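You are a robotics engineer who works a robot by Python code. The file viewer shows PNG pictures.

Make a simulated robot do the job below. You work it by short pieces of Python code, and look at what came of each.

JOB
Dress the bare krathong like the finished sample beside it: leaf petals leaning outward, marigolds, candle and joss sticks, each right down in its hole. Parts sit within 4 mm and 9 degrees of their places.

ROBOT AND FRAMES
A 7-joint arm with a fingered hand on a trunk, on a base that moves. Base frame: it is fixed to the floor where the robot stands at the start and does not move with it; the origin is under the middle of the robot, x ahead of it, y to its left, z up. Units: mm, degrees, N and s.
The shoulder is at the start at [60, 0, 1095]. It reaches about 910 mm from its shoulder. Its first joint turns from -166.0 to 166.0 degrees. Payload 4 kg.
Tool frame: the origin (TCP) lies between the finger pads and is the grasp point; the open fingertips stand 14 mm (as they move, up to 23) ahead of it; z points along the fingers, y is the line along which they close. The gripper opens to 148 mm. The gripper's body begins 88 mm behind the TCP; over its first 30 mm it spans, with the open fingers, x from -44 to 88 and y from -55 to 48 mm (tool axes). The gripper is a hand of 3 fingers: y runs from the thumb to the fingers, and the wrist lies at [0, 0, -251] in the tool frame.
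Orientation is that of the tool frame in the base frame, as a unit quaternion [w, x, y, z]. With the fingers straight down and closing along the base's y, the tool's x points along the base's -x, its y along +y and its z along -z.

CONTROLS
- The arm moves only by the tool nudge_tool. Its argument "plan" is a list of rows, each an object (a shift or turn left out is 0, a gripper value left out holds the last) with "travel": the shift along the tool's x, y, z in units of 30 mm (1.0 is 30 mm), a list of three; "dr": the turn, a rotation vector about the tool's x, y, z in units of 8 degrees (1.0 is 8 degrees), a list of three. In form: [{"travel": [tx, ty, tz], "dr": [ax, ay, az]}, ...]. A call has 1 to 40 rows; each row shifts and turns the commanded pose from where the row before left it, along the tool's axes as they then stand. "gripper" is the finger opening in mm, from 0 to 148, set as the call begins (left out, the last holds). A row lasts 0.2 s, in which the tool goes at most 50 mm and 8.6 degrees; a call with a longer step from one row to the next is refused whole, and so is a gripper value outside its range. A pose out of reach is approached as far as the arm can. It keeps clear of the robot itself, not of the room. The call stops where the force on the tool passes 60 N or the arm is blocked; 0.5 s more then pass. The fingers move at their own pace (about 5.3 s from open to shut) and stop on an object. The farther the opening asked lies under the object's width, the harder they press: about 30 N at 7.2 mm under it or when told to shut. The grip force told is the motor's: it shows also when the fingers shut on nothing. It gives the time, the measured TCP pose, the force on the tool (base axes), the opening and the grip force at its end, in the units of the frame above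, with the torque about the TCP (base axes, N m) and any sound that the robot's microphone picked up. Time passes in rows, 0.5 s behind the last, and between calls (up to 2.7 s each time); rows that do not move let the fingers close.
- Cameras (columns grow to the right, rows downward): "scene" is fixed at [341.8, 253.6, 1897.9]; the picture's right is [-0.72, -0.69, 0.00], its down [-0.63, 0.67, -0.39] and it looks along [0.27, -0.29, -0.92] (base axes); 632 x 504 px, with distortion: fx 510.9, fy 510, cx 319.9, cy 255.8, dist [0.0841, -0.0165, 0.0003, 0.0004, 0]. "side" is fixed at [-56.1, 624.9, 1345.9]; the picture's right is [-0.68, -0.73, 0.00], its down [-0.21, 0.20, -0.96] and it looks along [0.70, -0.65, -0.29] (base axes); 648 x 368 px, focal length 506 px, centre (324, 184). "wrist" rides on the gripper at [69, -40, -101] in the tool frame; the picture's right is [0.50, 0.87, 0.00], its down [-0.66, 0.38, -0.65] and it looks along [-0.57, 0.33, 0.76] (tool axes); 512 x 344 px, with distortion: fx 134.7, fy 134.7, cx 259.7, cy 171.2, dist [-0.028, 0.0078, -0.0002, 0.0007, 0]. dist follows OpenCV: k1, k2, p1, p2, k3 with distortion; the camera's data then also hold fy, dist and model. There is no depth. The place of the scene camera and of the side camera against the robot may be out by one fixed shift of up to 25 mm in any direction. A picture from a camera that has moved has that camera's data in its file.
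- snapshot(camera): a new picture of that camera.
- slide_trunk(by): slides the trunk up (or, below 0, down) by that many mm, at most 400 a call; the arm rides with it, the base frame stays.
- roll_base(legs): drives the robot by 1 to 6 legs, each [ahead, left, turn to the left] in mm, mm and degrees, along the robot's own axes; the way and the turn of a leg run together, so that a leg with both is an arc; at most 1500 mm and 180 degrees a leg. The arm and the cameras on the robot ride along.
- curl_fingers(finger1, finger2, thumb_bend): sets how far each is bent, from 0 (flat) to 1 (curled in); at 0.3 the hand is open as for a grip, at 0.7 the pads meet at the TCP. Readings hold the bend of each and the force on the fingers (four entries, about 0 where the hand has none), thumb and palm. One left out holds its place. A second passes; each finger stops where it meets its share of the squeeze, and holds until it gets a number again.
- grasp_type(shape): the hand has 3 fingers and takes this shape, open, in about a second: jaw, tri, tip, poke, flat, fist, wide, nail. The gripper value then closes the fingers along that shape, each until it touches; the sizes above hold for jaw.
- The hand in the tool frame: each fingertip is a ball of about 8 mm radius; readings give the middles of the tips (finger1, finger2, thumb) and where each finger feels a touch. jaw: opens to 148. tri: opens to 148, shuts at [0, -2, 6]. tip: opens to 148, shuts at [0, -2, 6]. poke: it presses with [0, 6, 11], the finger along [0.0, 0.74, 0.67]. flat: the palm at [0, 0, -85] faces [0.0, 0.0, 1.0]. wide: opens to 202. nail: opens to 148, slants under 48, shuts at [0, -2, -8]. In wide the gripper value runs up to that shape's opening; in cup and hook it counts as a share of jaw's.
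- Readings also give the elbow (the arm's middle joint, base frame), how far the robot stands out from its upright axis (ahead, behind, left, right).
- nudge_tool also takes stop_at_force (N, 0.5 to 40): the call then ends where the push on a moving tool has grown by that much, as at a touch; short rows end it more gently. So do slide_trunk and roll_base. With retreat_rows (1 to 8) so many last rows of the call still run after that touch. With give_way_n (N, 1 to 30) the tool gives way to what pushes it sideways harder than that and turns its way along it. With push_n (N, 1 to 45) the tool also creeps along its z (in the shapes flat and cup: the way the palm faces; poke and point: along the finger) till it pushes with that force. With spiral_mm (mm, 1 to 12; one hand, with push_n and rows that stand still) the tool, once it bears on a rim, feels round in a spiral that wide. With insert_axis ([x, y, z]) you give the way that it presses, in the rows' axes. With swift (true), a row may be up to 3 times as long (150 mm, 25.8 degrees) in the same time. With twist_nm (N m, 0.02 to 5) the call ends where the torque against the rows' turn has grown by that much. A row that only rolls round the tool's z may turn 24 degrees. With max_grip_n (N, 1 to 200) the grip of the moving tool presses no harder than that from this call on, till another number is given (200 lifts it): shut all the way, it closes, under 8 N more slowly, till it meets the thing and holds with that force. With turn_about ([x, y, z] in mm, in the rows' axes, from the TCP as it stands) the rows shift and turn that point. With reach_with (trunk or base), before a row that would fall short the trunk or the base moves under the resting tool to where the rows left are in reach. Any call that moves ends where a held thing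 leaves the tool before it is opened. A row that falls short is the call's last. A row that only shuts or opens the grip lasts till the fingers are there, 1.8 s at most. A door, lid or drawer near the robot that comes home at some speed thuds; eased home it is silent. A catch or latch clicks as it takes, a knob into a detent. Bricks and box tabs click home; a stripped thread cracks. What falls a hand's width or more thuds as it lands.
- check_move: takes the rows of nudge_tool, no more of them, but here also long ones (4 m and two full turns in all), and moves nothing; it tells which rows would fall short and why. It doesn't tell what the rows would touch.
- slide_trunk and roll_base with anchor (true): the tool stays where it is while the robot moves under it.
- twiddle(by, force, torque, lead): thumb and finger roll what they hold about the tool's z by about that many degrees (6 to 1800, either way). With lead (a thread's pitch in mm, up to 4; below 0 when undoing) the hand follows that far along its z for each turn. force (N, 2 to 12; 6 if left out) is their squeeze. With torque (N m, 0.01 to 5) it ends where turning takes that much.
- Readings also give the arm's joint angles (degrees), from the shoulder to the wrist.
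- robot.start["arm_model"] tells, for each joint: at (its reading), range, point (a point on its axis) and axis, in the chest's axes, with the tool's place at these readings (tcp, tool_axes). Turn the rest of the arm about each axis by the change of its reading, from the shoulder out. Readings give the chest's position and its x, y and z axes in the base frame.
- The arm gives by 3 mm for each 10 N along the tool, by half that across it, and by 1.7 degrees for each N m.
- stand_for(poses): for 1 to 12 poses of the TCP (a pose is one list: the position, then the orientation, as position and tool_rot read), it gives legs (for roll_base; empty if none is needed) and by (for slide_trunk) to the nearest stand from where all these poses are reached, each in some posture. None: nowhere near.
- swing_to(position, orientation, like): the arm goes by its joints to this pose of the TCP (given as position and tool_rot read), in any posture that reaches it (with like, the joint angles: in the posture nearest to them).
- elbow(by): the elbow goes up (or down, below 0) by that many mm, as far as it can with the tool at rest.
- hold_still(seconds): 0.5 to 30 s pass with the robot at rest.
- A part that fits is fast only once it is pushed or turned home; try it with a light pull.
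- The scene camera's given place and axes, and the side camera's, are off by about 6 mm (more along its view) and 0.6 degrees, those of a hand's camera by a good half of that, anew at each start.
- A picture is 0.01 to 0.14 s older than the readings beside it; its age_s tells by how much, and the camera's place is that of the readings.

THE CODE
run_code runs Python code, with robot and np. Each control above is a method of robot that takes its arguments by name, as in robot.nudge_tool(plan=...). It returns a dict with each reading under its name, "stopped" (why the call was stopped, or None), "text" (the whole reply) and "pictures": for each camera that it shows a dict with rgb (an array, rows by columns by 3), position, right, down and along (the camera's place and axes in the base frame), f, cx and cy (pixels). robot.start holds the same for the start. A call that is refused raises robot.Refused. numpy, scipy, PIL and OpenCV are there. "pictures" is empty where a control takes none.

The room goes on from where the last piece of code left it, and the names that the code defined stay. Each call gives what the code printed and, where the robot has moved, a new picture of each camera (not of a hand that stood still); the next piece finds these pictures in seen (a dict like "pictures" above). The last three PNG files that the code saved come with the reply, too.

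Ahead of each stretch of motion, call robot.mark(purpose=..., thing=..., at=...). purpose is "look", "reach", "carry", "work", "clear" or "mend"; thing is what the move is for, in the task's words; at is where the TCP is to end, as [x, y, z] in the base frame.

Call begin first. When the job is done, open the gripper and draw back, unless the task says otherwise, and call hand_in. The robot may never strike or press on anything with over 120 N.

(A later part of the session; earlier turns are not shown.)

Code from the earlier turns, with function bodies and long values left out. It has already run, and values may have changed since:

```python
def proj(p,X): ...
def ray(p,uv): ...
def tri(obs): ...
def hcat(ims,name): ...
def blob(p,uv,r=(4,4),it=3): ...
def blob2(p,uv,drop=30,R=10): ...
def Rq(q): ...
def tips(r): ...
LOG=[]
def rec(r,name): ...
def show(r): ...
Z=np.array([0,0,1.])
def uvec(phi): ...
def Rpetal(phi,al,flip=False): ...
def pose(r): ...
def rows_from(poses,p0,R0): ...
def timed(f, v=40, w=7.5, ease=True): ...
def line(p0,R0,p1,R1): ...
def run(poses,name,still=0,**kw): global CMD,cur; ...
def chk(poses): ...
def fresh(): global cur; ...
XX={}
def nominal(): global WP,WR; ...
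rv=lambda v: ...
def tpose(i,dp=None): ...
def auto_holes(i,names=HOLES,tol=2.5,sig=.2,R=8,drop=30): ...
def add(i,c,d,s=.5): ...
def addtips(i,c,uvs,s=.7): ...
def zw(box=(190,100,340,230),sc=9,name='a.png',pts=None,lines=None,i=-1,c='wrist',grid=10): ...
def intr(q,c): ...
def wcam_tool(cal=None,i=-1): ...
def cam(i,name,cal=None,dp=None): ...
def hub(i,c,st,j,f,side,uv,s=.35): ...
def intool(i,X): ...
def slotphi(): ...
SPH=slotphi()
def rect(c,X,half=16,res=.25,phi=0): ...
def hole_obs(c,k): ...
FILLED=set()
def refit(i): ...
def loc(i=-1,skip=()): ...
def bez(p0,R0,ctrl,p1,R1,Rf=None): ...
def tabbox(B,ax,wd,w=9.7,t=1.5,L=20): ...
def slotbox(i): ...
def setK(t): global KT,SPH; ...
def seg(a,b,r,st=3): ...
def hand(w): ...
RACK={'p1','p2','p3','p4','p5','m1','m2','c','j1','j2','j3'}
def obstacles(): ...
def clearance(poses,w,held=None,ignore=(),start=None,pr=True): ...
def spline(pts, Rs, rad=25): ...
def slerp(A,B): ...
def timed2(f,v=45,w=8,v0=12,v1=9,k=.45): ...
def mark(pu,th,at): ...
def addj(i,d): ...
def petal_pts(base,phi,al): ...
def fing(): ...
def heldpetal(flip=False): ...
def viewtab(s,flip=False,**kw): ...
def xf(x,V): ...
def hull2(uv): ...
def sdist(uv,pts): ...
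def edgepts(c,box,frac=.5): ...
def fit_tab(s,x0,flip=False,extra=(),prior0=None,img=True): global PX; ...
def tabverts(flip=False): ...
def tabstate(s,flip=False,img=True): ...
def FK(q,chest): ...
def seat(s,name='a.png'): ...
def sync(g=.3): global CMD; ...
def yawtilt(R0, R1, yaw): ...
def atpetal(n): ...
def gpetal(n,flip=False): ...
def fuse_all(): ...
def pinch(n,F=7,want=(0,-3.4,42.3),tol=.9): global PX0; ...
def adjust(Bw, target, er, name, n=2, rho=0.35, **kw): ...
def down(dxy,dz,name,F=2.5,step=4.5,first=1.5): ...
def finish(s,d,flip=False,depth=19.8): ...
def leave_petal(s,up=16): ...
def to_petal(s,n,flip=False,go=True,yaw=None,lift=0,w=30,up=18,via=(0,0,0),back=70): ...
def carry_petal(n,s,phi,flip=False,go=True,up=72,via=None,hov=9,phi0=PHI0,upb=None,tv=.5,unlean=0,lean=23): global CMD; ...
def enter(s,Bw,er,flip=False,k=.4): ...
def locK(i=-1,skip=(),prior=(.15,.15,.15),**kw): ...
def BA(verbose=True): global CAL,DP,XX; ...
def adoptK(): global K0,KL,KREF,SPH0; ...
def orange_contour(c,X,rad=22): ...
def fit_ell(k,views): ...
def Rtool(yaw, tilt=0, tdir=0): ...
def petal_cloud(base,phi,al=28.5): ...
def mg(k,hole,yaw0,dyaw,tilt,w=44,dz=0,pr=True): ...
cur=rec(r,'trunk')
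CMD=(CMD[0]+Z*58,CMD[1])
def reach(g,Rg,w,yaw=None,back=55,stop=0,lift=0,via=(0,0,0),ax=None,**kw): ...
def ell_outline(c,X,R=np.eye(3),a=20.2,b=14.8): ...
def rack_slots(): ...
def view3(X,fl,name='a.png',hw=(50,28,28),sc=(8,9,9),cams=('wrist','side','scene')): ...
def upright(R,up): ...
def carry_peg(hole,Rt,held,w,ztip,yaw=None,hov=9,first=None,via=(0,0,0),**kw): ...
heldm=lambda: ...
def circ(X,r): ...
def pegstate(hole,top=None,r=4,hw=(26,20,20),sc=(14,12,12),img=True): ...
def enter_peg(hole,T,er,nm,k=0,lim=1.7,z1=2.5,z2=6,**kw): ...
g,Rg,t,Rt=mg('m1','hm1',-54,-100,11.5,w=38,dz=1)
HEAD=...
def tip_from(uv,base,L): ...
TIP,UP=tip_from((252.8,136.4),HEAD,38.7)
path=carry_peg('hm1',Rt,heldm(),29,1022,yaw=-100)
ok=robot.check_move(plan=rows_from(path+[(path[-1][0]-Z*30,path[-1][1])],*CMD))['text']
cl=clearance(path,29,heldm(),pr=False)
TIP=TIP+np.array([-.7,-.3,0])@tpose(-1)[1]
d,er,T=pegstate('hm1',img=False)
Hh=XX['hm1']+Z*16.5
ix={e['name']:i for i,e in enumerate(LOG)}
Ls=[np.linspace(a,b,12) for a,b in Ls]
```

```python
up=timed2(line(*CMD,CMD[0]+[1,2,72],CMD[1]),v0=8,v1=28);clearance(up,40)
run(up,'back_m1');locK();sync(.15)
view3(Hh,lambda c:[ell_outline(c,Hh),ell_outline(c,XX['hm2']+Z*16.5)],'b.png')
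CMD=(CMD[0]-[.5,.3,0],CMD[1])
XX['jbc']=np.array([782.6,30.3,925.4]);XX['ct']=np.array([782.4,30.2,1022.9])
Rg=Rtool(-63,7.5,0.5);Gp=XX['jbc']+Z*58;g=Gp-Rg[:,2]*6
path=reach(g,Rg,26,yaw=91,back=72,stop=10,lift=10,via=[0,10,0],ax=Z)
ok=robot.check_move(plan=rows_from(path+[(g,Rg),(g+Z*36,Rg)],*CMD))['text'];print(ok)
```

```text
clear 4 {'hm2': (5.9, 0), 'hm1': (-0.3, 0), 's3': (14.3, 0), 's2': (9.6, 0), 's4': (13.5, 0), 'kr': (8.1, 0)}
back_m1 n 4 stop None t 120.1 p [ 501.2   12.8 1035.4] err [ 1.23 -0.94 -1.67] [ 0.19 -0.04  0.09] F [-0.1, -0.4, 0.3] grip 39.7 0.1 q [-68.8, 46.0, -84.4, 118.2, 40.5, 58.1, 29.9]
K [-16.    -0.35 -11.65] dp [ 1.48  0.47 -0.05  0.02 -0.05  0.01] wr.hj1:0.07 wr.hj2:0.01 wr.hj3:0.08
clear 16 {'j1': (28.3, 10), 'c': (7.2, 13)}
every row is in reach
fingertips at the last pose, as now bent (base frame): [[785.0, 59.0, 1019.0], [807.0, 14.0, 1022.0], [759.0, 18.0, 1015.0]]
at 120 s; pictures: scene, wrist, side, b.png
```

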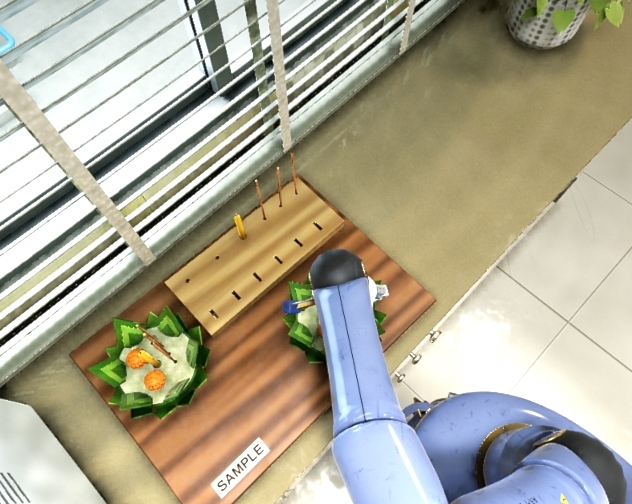

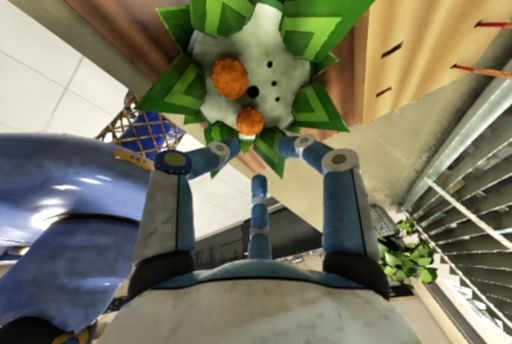

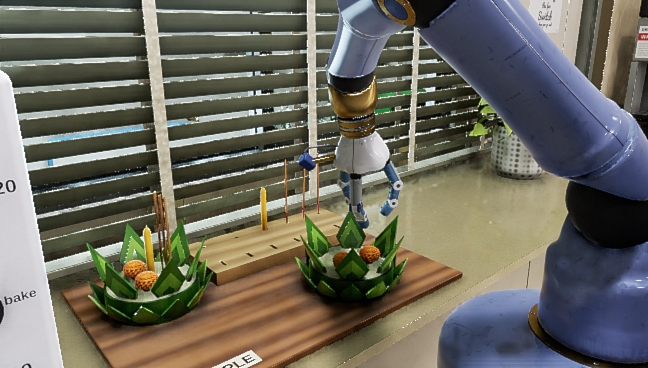

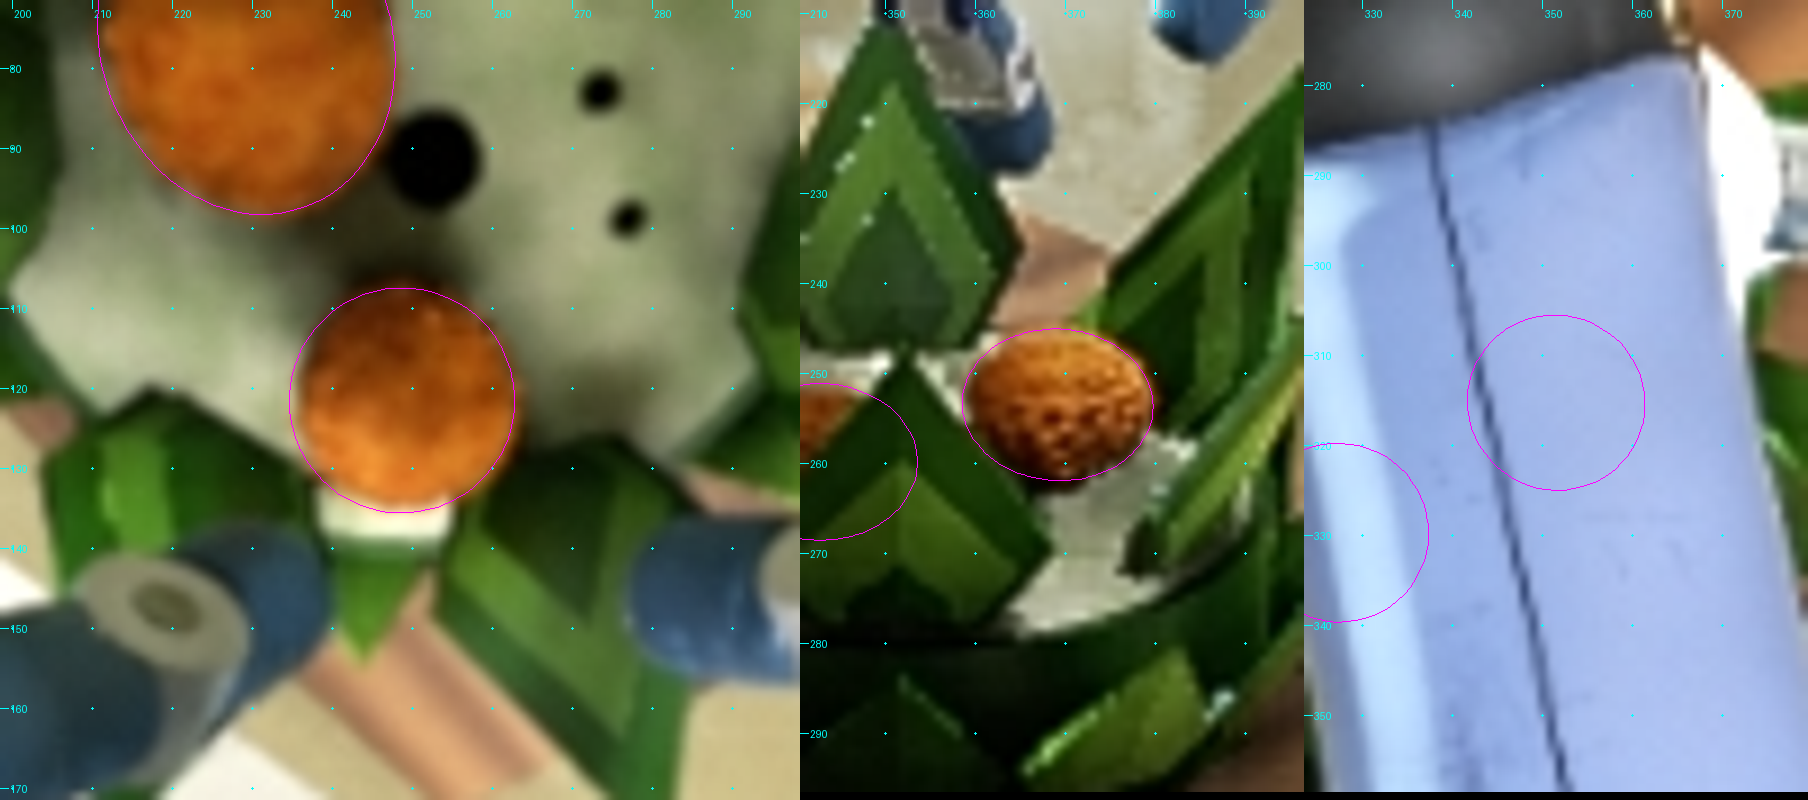

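```python
mark('reach','candle',g);run(path,'pre_c',gripper=26)
def rod_in_tool(a,b,i=-1):
    A,B=intool(i,[a,b]);return A+(B-A)*(6-A[2])/(B-A)[2]
def rod_lines(c,a,b,r):
    a,b=np.array(a),np.array(b);n=np.cross(b-a,(a+b)/2-c['position']);n*=r/np.linalg.norm(n)
    return [proj(c,np.linspace(a+n*s,b+n*s,15)) for s in(1,-1)]+[proj(c,[a-n,a+n]),proj(c,[b-n,b+n])]
print(rod_in_tool(XX['jbc'],XX['ct']),tpose(-1)[0]-CMD[0])
view3(Gp,lambda c:rod_lines(c,XX['jbc'],XX['ct'],5.5)+[proj(c,circ(XX['jbc'],6.6))])
```

```text
pre_c n 16 stop None t 123.6 p [782.4  30.4 999.2] err [ 0.58  0.11 -0.15] [-0.12  0.15 -0.22] F [1.0, -0.2, 0.0] grip 25.9 0.0 q [-14.9, 66.0, -44.0, 42.3, 41.5, 74.6, -40.2]
[0.22 1.06 6.  ] [-0.97 -0.74  0.1 ]
at 124 s; pictures: scene, wrist, side, a.png
```

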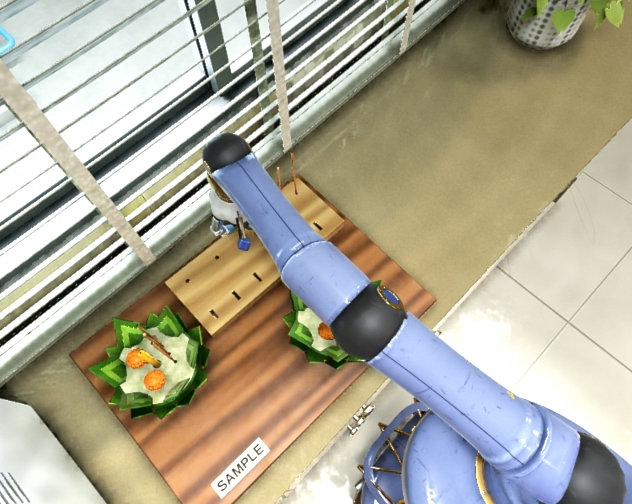

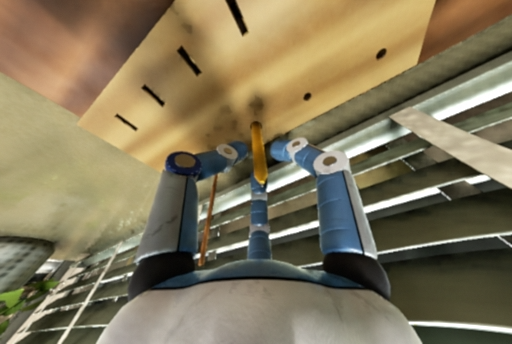

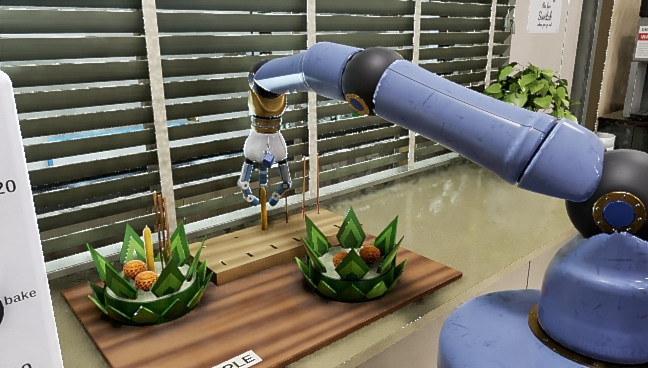

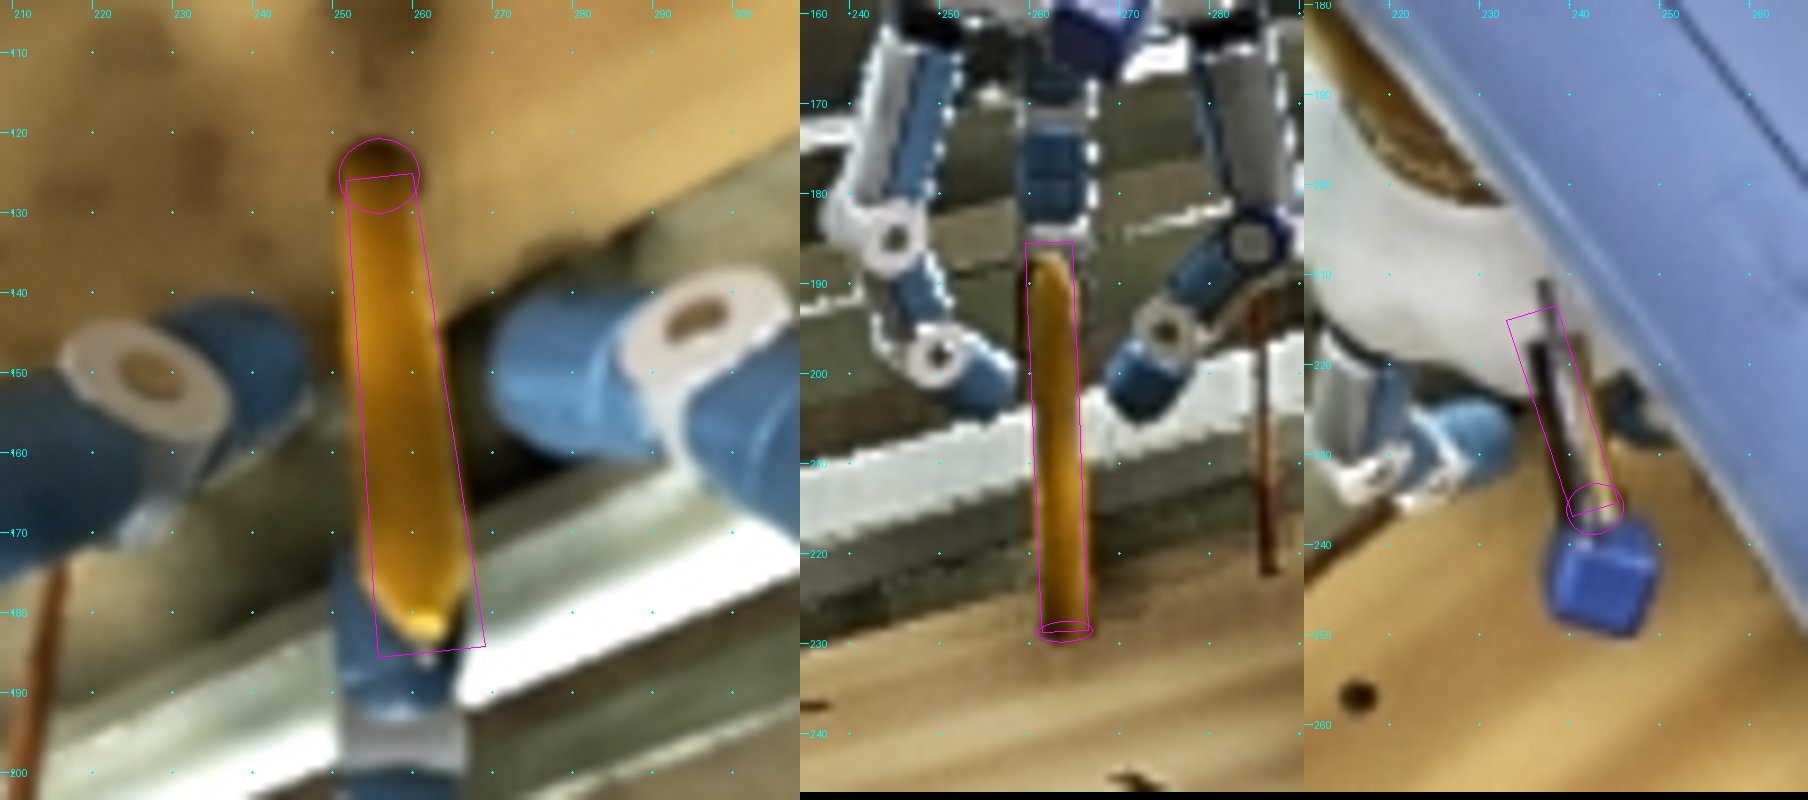

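```python
run([],'shut_c',still=1,gripper=0,max_grip_n=6);fing();print(rod_in_tool(XX['jbc'],XX['ct']))
view3(Gp,lambda c:rod_lines(c,XX['jbc'],XX['ct'],6)+[proj(c,circ(XX['jbc'],7))],'b.png')
if min(cur['finger forces'][k] for k in(0,1,4))>1:
    sync(.2);GR=len(LOG)-1;RACK.discard('c')
    mark('carry','candle',XX['hc']+Z*75)
    run(timed2(line(*CMD,CMD[0]+Z*36,CMD[1]),v0=7,v1=14),'lift_c');fing()
    TOP=intool(GR,XX['ct']);UP=Z@tpose(GR)[1];TIP=TOP-UP*(97.5+21.5)
    p,R=tpose(-1)
    view3(p+R@(TOP+TIP)/2,lambda c:rod_lines(c,p+R@TIP,p+R@TOP,6),hw=(28,22,22),sc=(10,11,11))
```

```text
shut_c n 1 stop None t 125.1 p [782.6  30.4 998.9] err [ 0.78  0.11 -0.45] [-0.17  0.05 -0.38] F [-0.1, 1.5, 0.0] grip 8.3 5.5 q [-14.9, 66.0, -44.0, 42.3, 41.5, 74.6, -40.2]
{'grip_width': 8.3, 'finger_force': 5.5, 'finger forces': [5.2, 5.2, 0.0, 0.0, 5.4, 0.1], 'fingertips': [[9.8, 6.1, 5.9], [-11.2, 6.7, 6.4], [0.6, -9.3, 6.2]], 'touch': [[4.8, 3.6, 5.7], [-6.2, 3.6, 4.7], [0.3, -5.6, 5.6]]}
[0.3  0.93 6.  ]
lift_c n 3 stop None t 126.1 p [ 782.4   32.  1034.3] err [ 0.75  1.85 -1.02] [-0.1  -0.11 -0.4 ] F [-0.1, -0.2, -0.1] grip 8.3 5.9 q [-14.0, 64.4, -44.0, 38.3, 40.3, 79.0, -38.4]
{'grip_width': 8.3, 'finger_force': 5.9, 'finger forces': [5.2, 5.2, 0.1, 0.1, 4.9, 0.1], 'fingertips': [[9.8, 6.1, 5.9], [-11.2, 6.7, 6.4], [0.6, -9.3, 6.2]], 'touch': [[6.0, 4.2, 6.1], [-6.1, 4.5, 4.4], [0.9, -4.8, 5.5]]}
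at 126 s; pictures: scene, wrist, side, b.png, a.png
```

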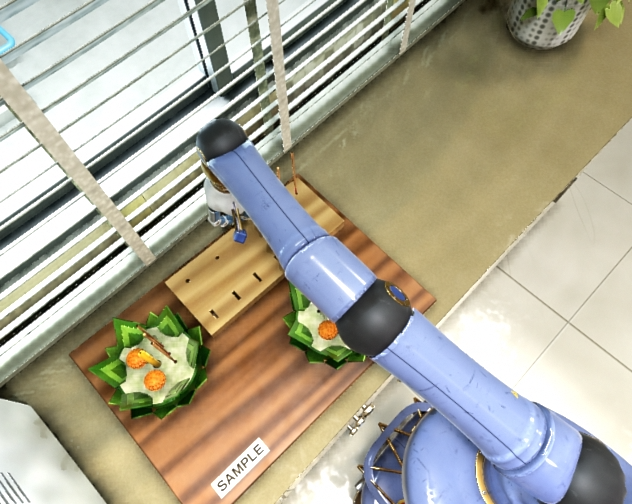

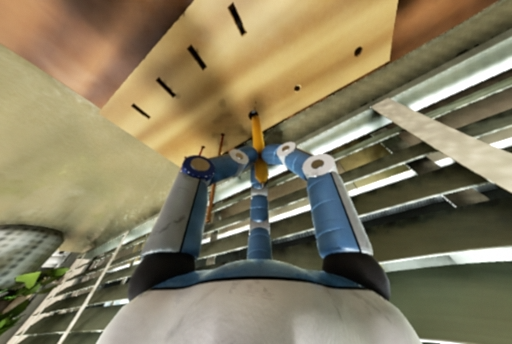

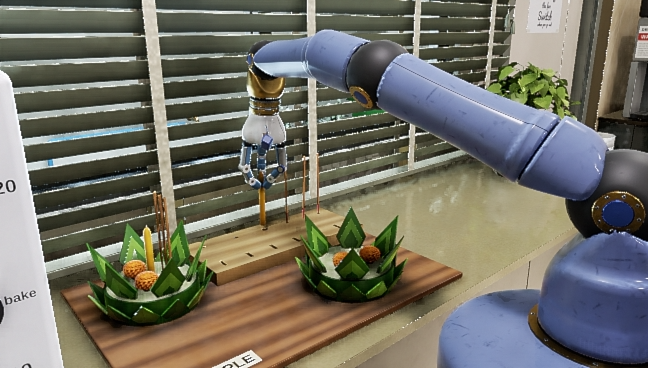

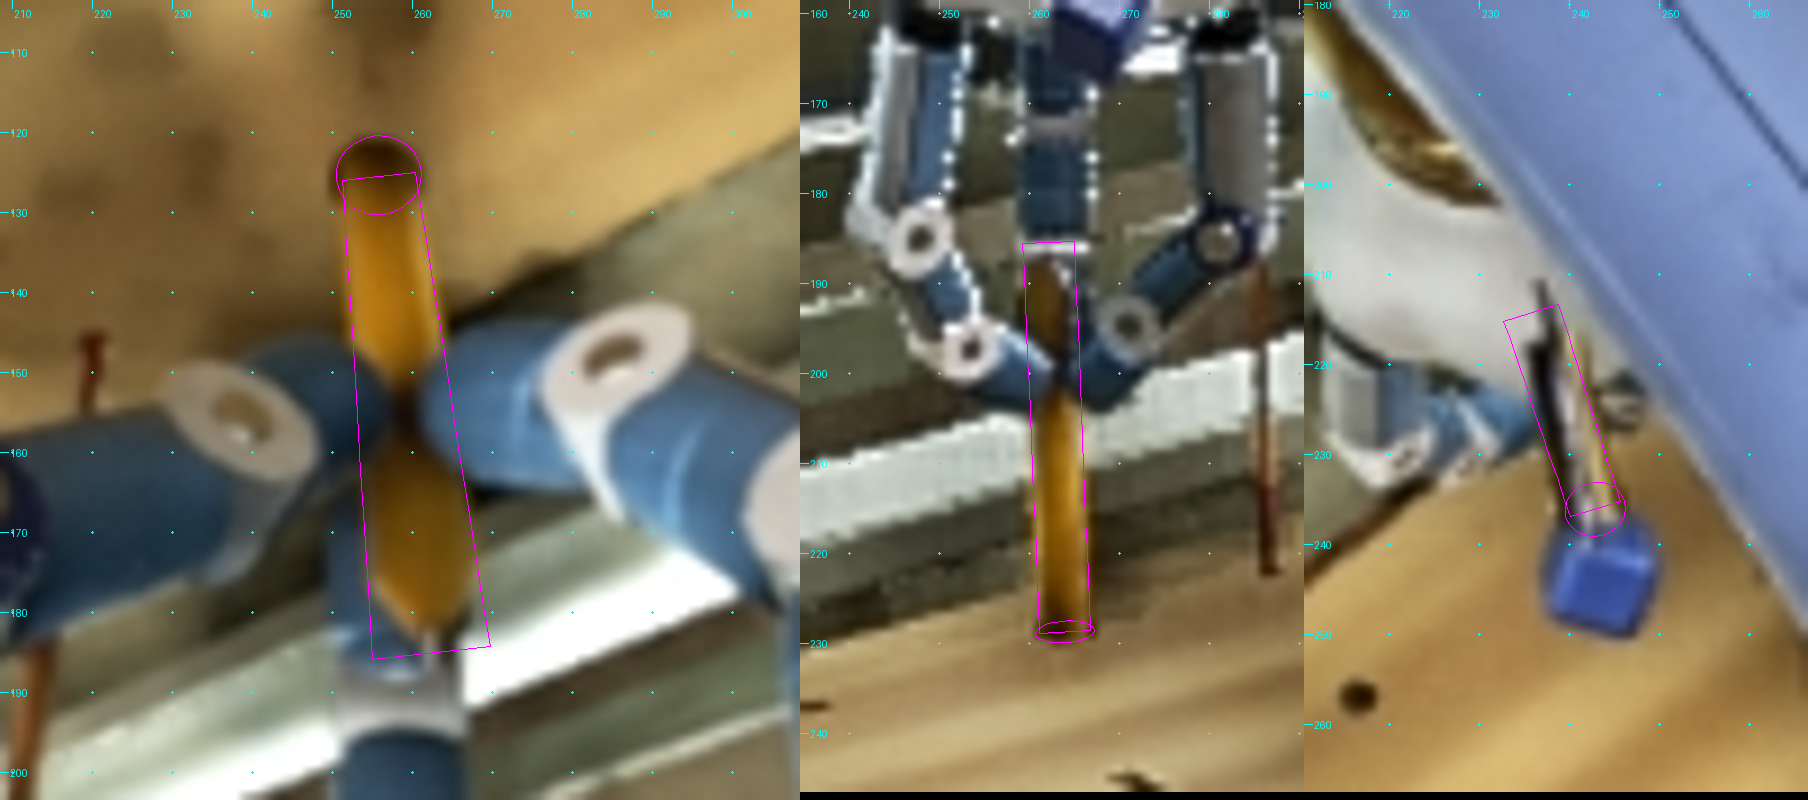

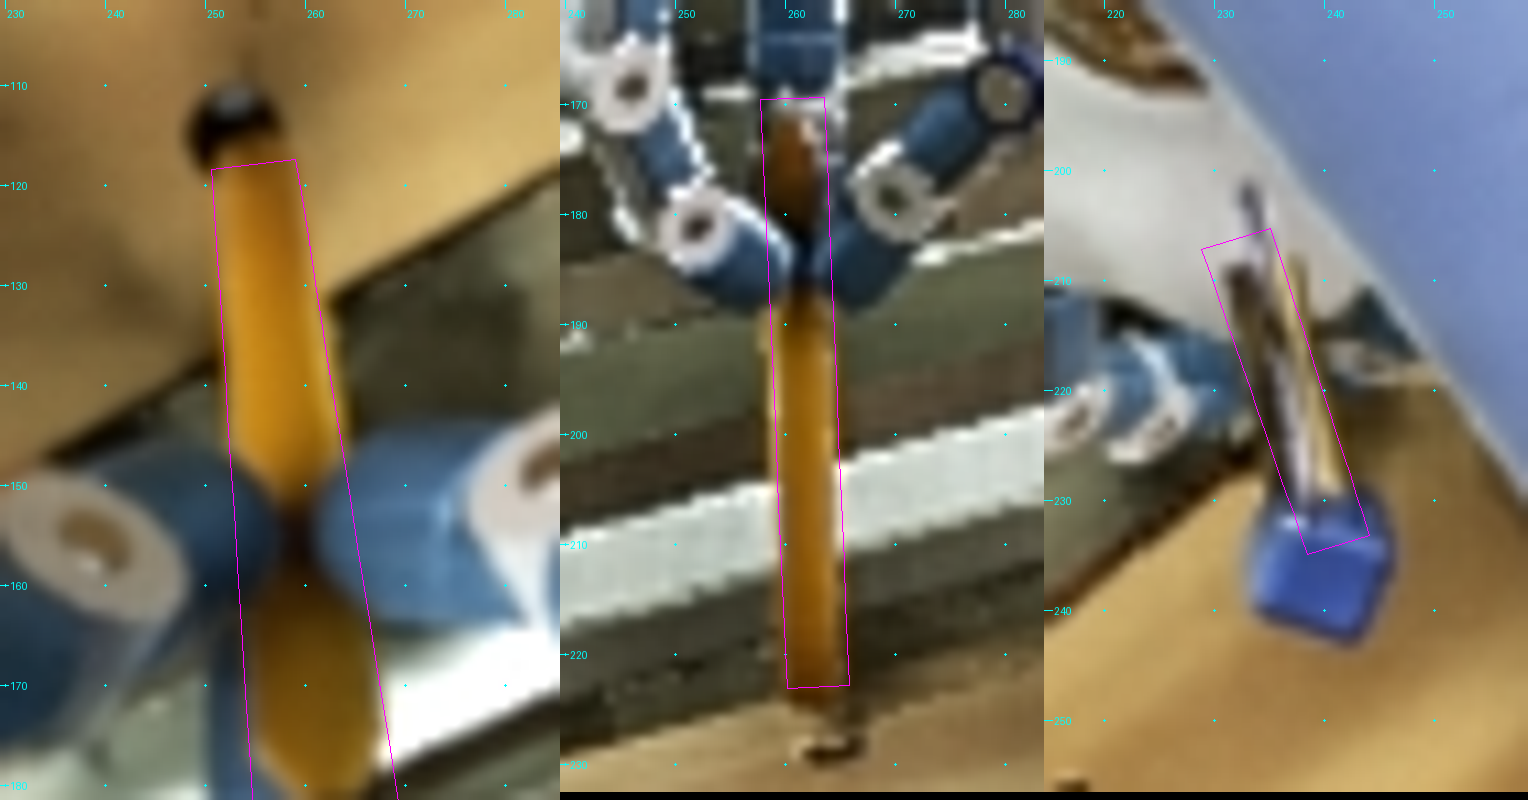

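```python
X,e=tri([(cam(-1,'wrist'),np.array((254.5,116.8))),(cam(-1,'side'),np.array((262.5,224.4)))]);print(intool(-1,X),e)
TOP=TOP+[-.4,-.6,0];TIP=TOP-UP*(97.5+25)+[.1,.3,0];print(TIP)
heldr=lambda r:seg(TOP,TIP,r)
path=carry_peg('hc',CMD[1],heldr(6),8,1020)
ok=robot.check_move(plan=rows_from(path+[(path[-1][0]-Z*34,path[-1][1])],*CMD))['text'];print(ok)
cl=clearance(path,8,heldr(6),pr=False,ignore=['kr','rack'])
if ok.startswith('every') and min(v[0] for v in cl.values())>5:
    run(path,'hov_c');locK(skip=['hc']);d,er,T=pegstate('hc',top=122,r=7);fing()
    p,R=tpose(-1)
    view3(p+R@(TOP+TIP)/2,lambda c:rod_lines(c,p+R@TIP,p+R@TOP,6),'b.png',hw=(28,22,22),sc=(9,11,11))
```

```text
[ 6.22 -9.6  97.86] [array([0.55, 0.03]), array([0.37, 0.01])]
[  5.59 -10.19  98.16]
clear 12 {'hm2': (7.5, 10), 'hm1': (7.3, 11), 's6': (19.0, 5), 'kr': (3.4, 11), 'rack': (8.5, 0)}
every row is in reach
fingertips at the last pose, as now bent (base frame): [[522.0, 44.0, 1007.0], [532.0, 25.0, 1008.0], [513.0, 27.0, 1006.0]]
hov_c n 12 stop None t 128.9 p [ 521.4   31.4 1046.3] err [ 0.97  0.22 -0.87] [ 0.02  0.14 -0.4 ] F [-0.7, -1.1, -0.5] grip 8.3 6.1 q [-50.8, 19.4, -57.5, 118.6, 23.6, 45.5, -46.7]
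K [-15.96  -0.36 -11.64] dp [ 0.22  0.66  0.03  0.04 -0.02  0.01] wr.hj1:0.01 wr.hj3:0.12
tip-hole [-0.24 -0.1   7.95] tilt [ 0.04  0.1  -0.  ] lag [-0.03 -0.16 -1.05]
{'grip_width': 8.3, 'finger_force': 6.1, 'finger forces': [5.3, 5.1, 0.0, 0.0, 4.9, 0.0], 'fingertips': [[9.8, 6.1, 5.9], [-11.2, 6.7, 6.4], [0.6, -9.3, 6.2]], 'touch': [[5.0, 4.8, 6.0], [-7.0, 3.9, 4.7], [0.0, -4.2, 5.5]]}
at 129 s; pictures: scene, wrist, side, a.png, b.png
```

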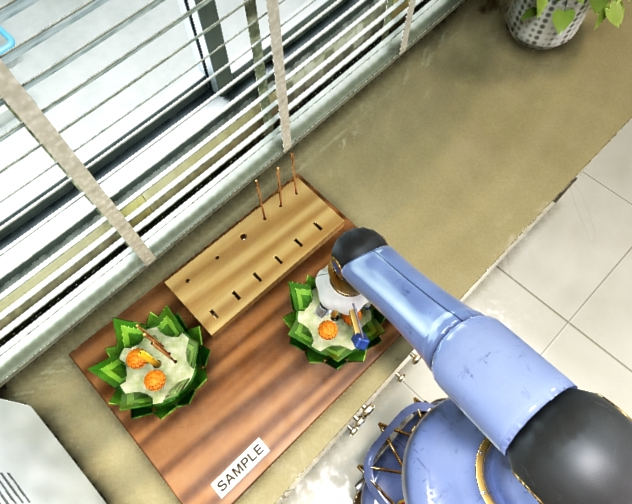

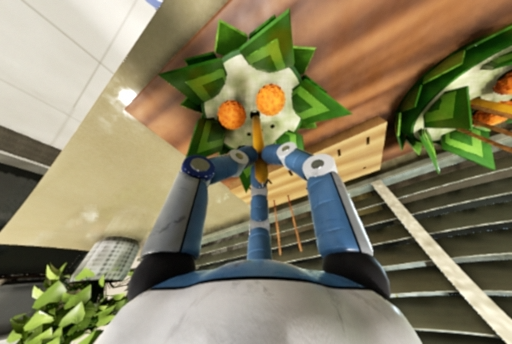

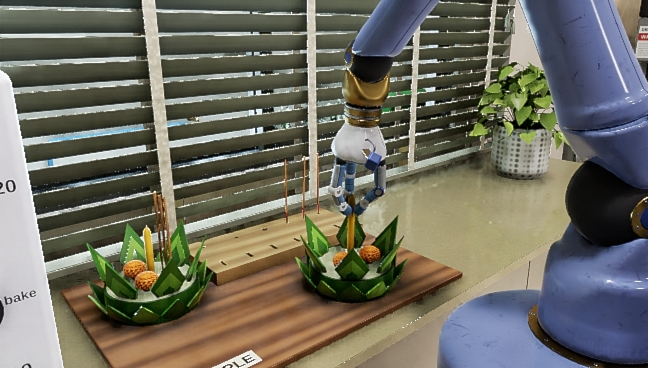

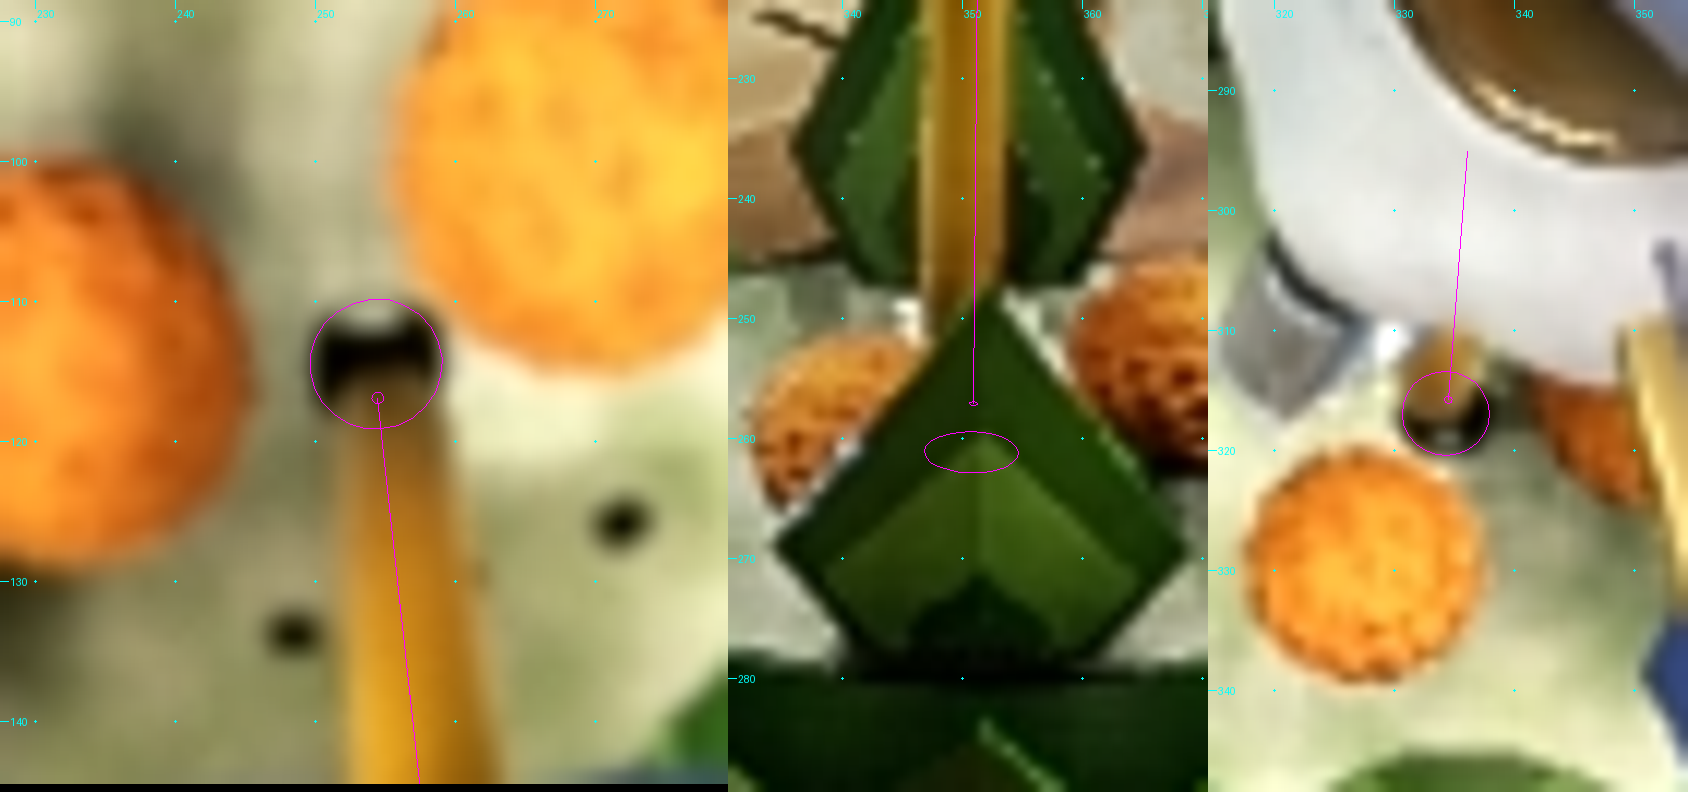

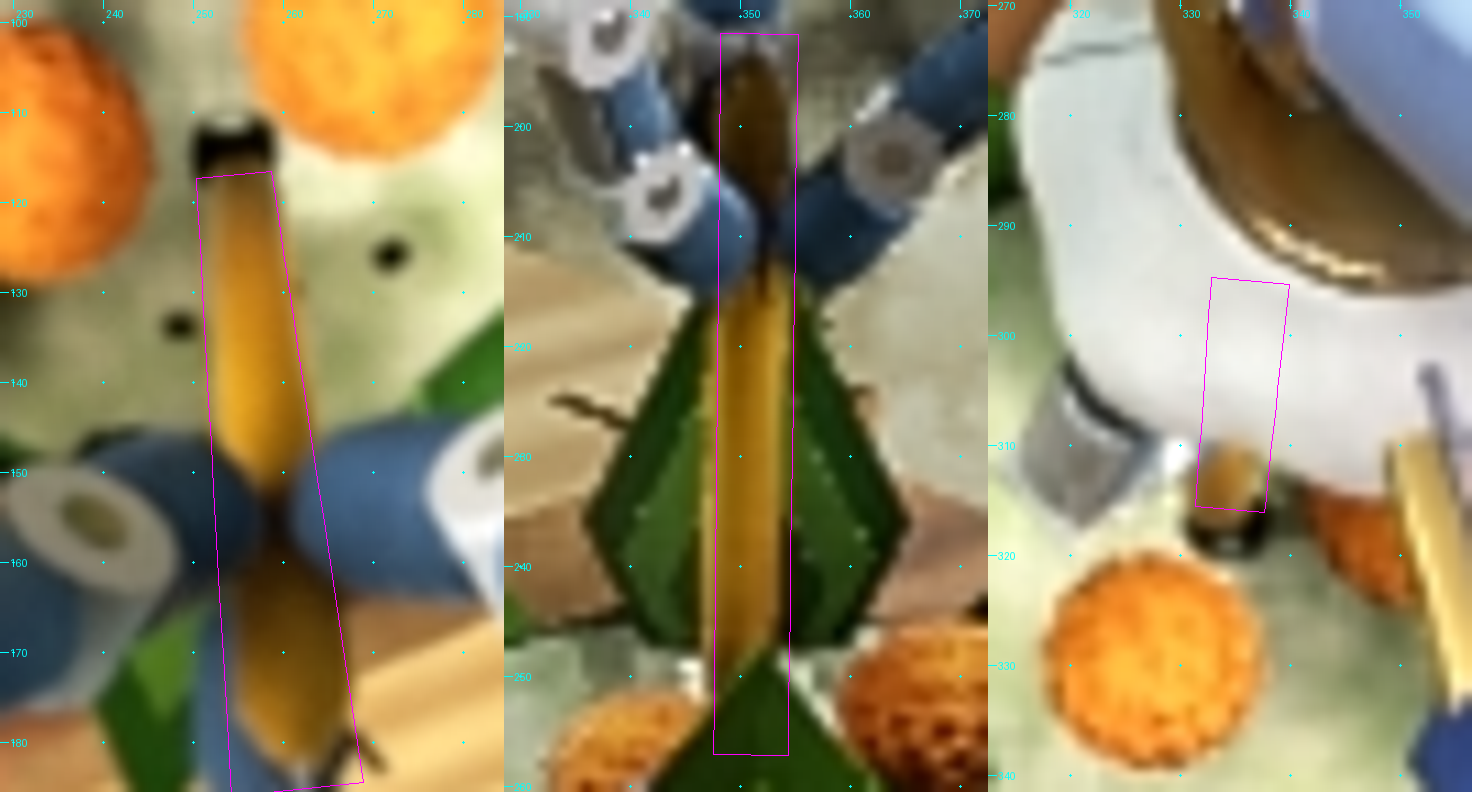

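```python
TIP=TIP+np.array([.75,.85,0])@tpose(-1)[1]
d,er,T=pegstate('hc',top=122,r=7,img=False)
d=enter_peg('hc',T,er,'c',top=122,r=7)
```

```text
tip-hole [0.51 0.75 7.95] tilt [ 0.04  0.1  -0.  ] lag [-0.03 -0.16 -1.05]
adj_c n 2 stop None t 129.7 p [ 520.5   30.2 1039.4] err [ 0.6  -0.14 -1.75] [-0.15  0.06 -0.22] F [-0.8, -0.5, 0.3] grip 8.3 5.5 q [-49.8, 20.1, -56.5, 119.0, 24.7, 44.5, -47.6]
K [-15.98  -0.37 -11.64] dp [ 0.72  1.04  0.22  0.05 -0.04  0.01] wr.hj1:0.02 wr.hj3:0.21
tip-hole [0.95 0.88 1.81] tilt [-0.02 -0.04  0.  ] lag [ 0.66  0.89 -1.17]
ins_c n 3 stop None t 130.7 p [ 519.6   30.7 1031.3] err [ 0.19  0.7  -2.04] [-0.05  0.01 -0.31] F [-0.2, -0.3, -0.1] grip 8.3 5.6 q [-48.8, 20.7, -55.6, 119.8, 25.8, 43.3, -48.5]
K [-15.98  -0.37 -11.64] dp [ 0.62  0.85  0.16  0.04 -0.04  0.01] wr.hj1:0.04 wr.hj3:0.13
tip-hole [ 0.02  0.55 -6.43] tilt [ 0.01  0.01 -0.  ] lag [ 0.31  0.86 -1.6 ]
{'grip_width': 8.3, 'finger_force': 5.6, 'finger forces': [5.4, 5.1, 0.0, 0.0, 5.1, 0.1], 'fingertips': [[9.8, 6.1, 5.9], [-11.2, 6.7, 6.4], [0.6, -9.3, 6.2]], 'touch': [[4.8, 4.1, 6.5], [-5.9, 4.0, 5.1], [0.3, -4.9, 6.4]]}
at 131 s; pictures: scene, wrist, side, a.png
```

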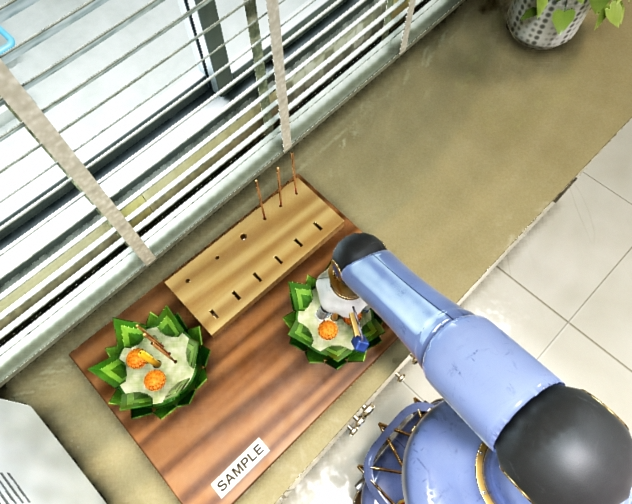

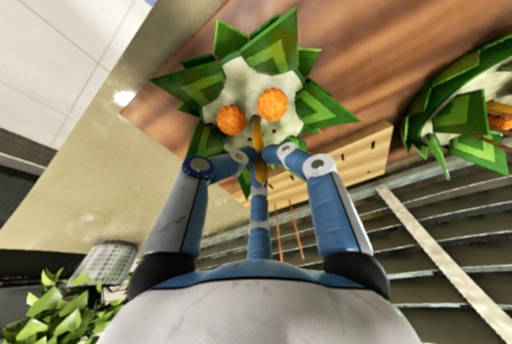

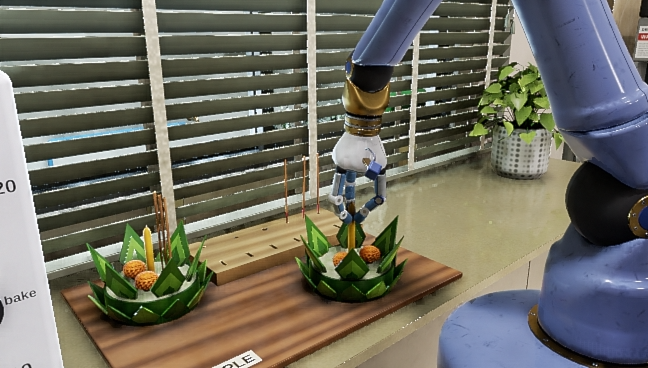

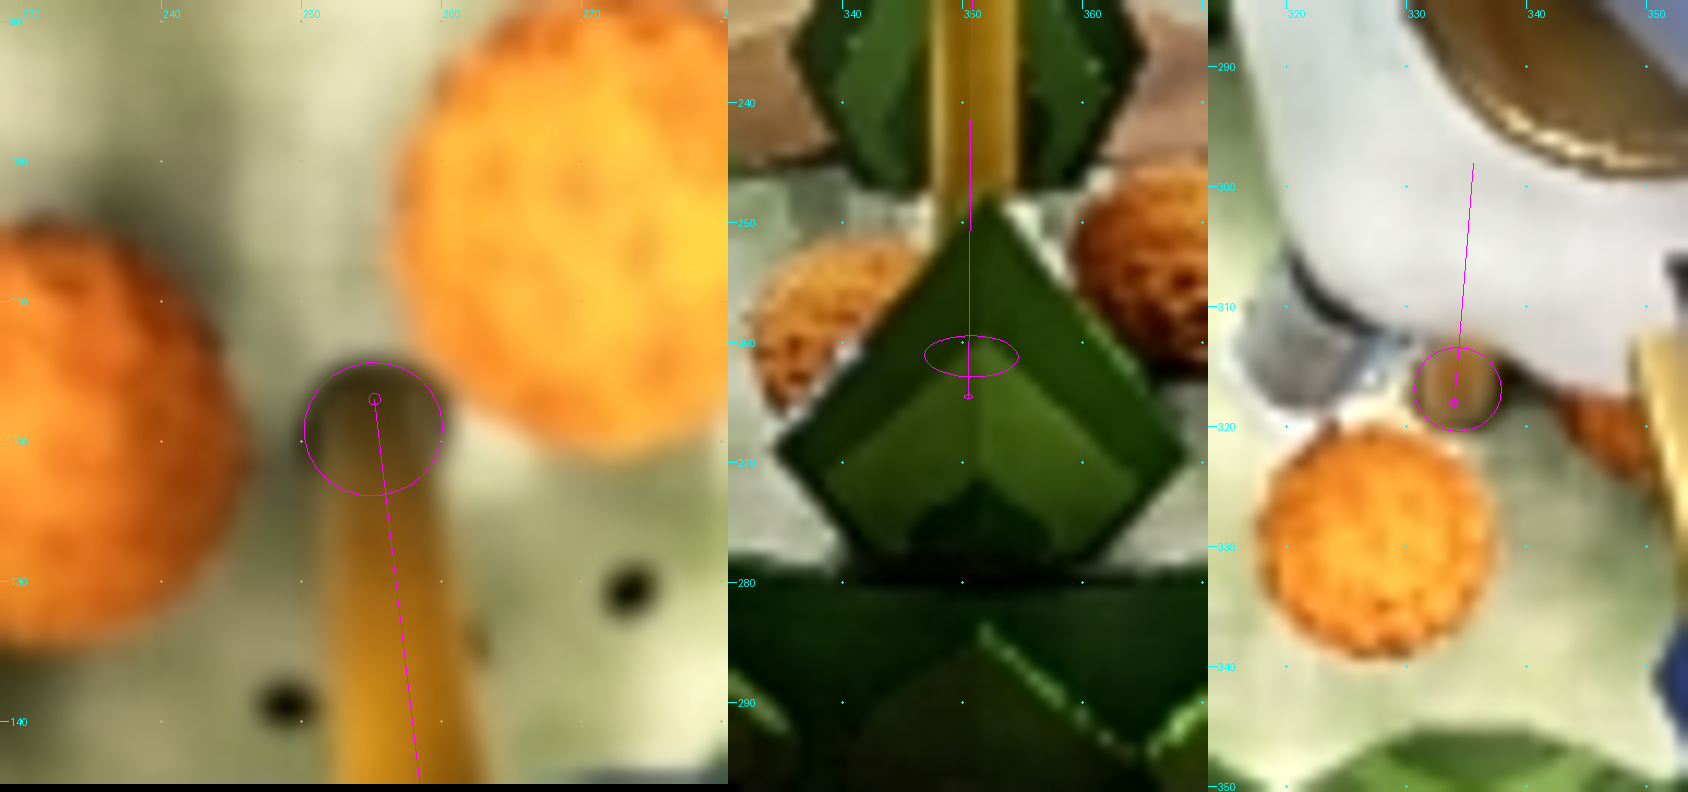

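```python
down(np.array([0.1,-0.1]),16.8,'seat_c');locK(skip=['hc']);d,er,T=pegstate('hc',top=122,r=7);fing()
```

```text
seat_c n 5 stop None t 132.2 p [ 521.4   30.4 1017.5] err [1.89 0.5  0.96] [-0.05  0.01 -0.31] F [0.0, -0.2, -0.6] grip 8.3 6.0 q [-46.7, 22.3, -53.4, 120.5, 28.0, 41.4, -50.5]
K [-15.97  -0.36 -11.64] dp [ 0.43  0.79  0.15  0.03 -0.02  0.01] wr.hj3:0.15
tip-hole [  0.92   0.18 -20.27] tilt [ 0.02 -0.01  0.  ] lag [1.1  0.59 1.35]
{'grip_width': 8.3, 'finger_force': 6.0, 'finger forces': [5.4, 5.1, 0.0, 0.1, 5.0, 0.0], 'fingertips': [[9.8, 6.1, 5.9], [-11.2, 6.7, 6.4], [0.6, -9.3, 6.2]], 'touch': [[5.7, 4.2, 6.2], [-6.1, 3.7, 5.0], [0.8, -5.1, 6.1]]}
at 132 s; pictures: scene, wrist, side, a.png
```

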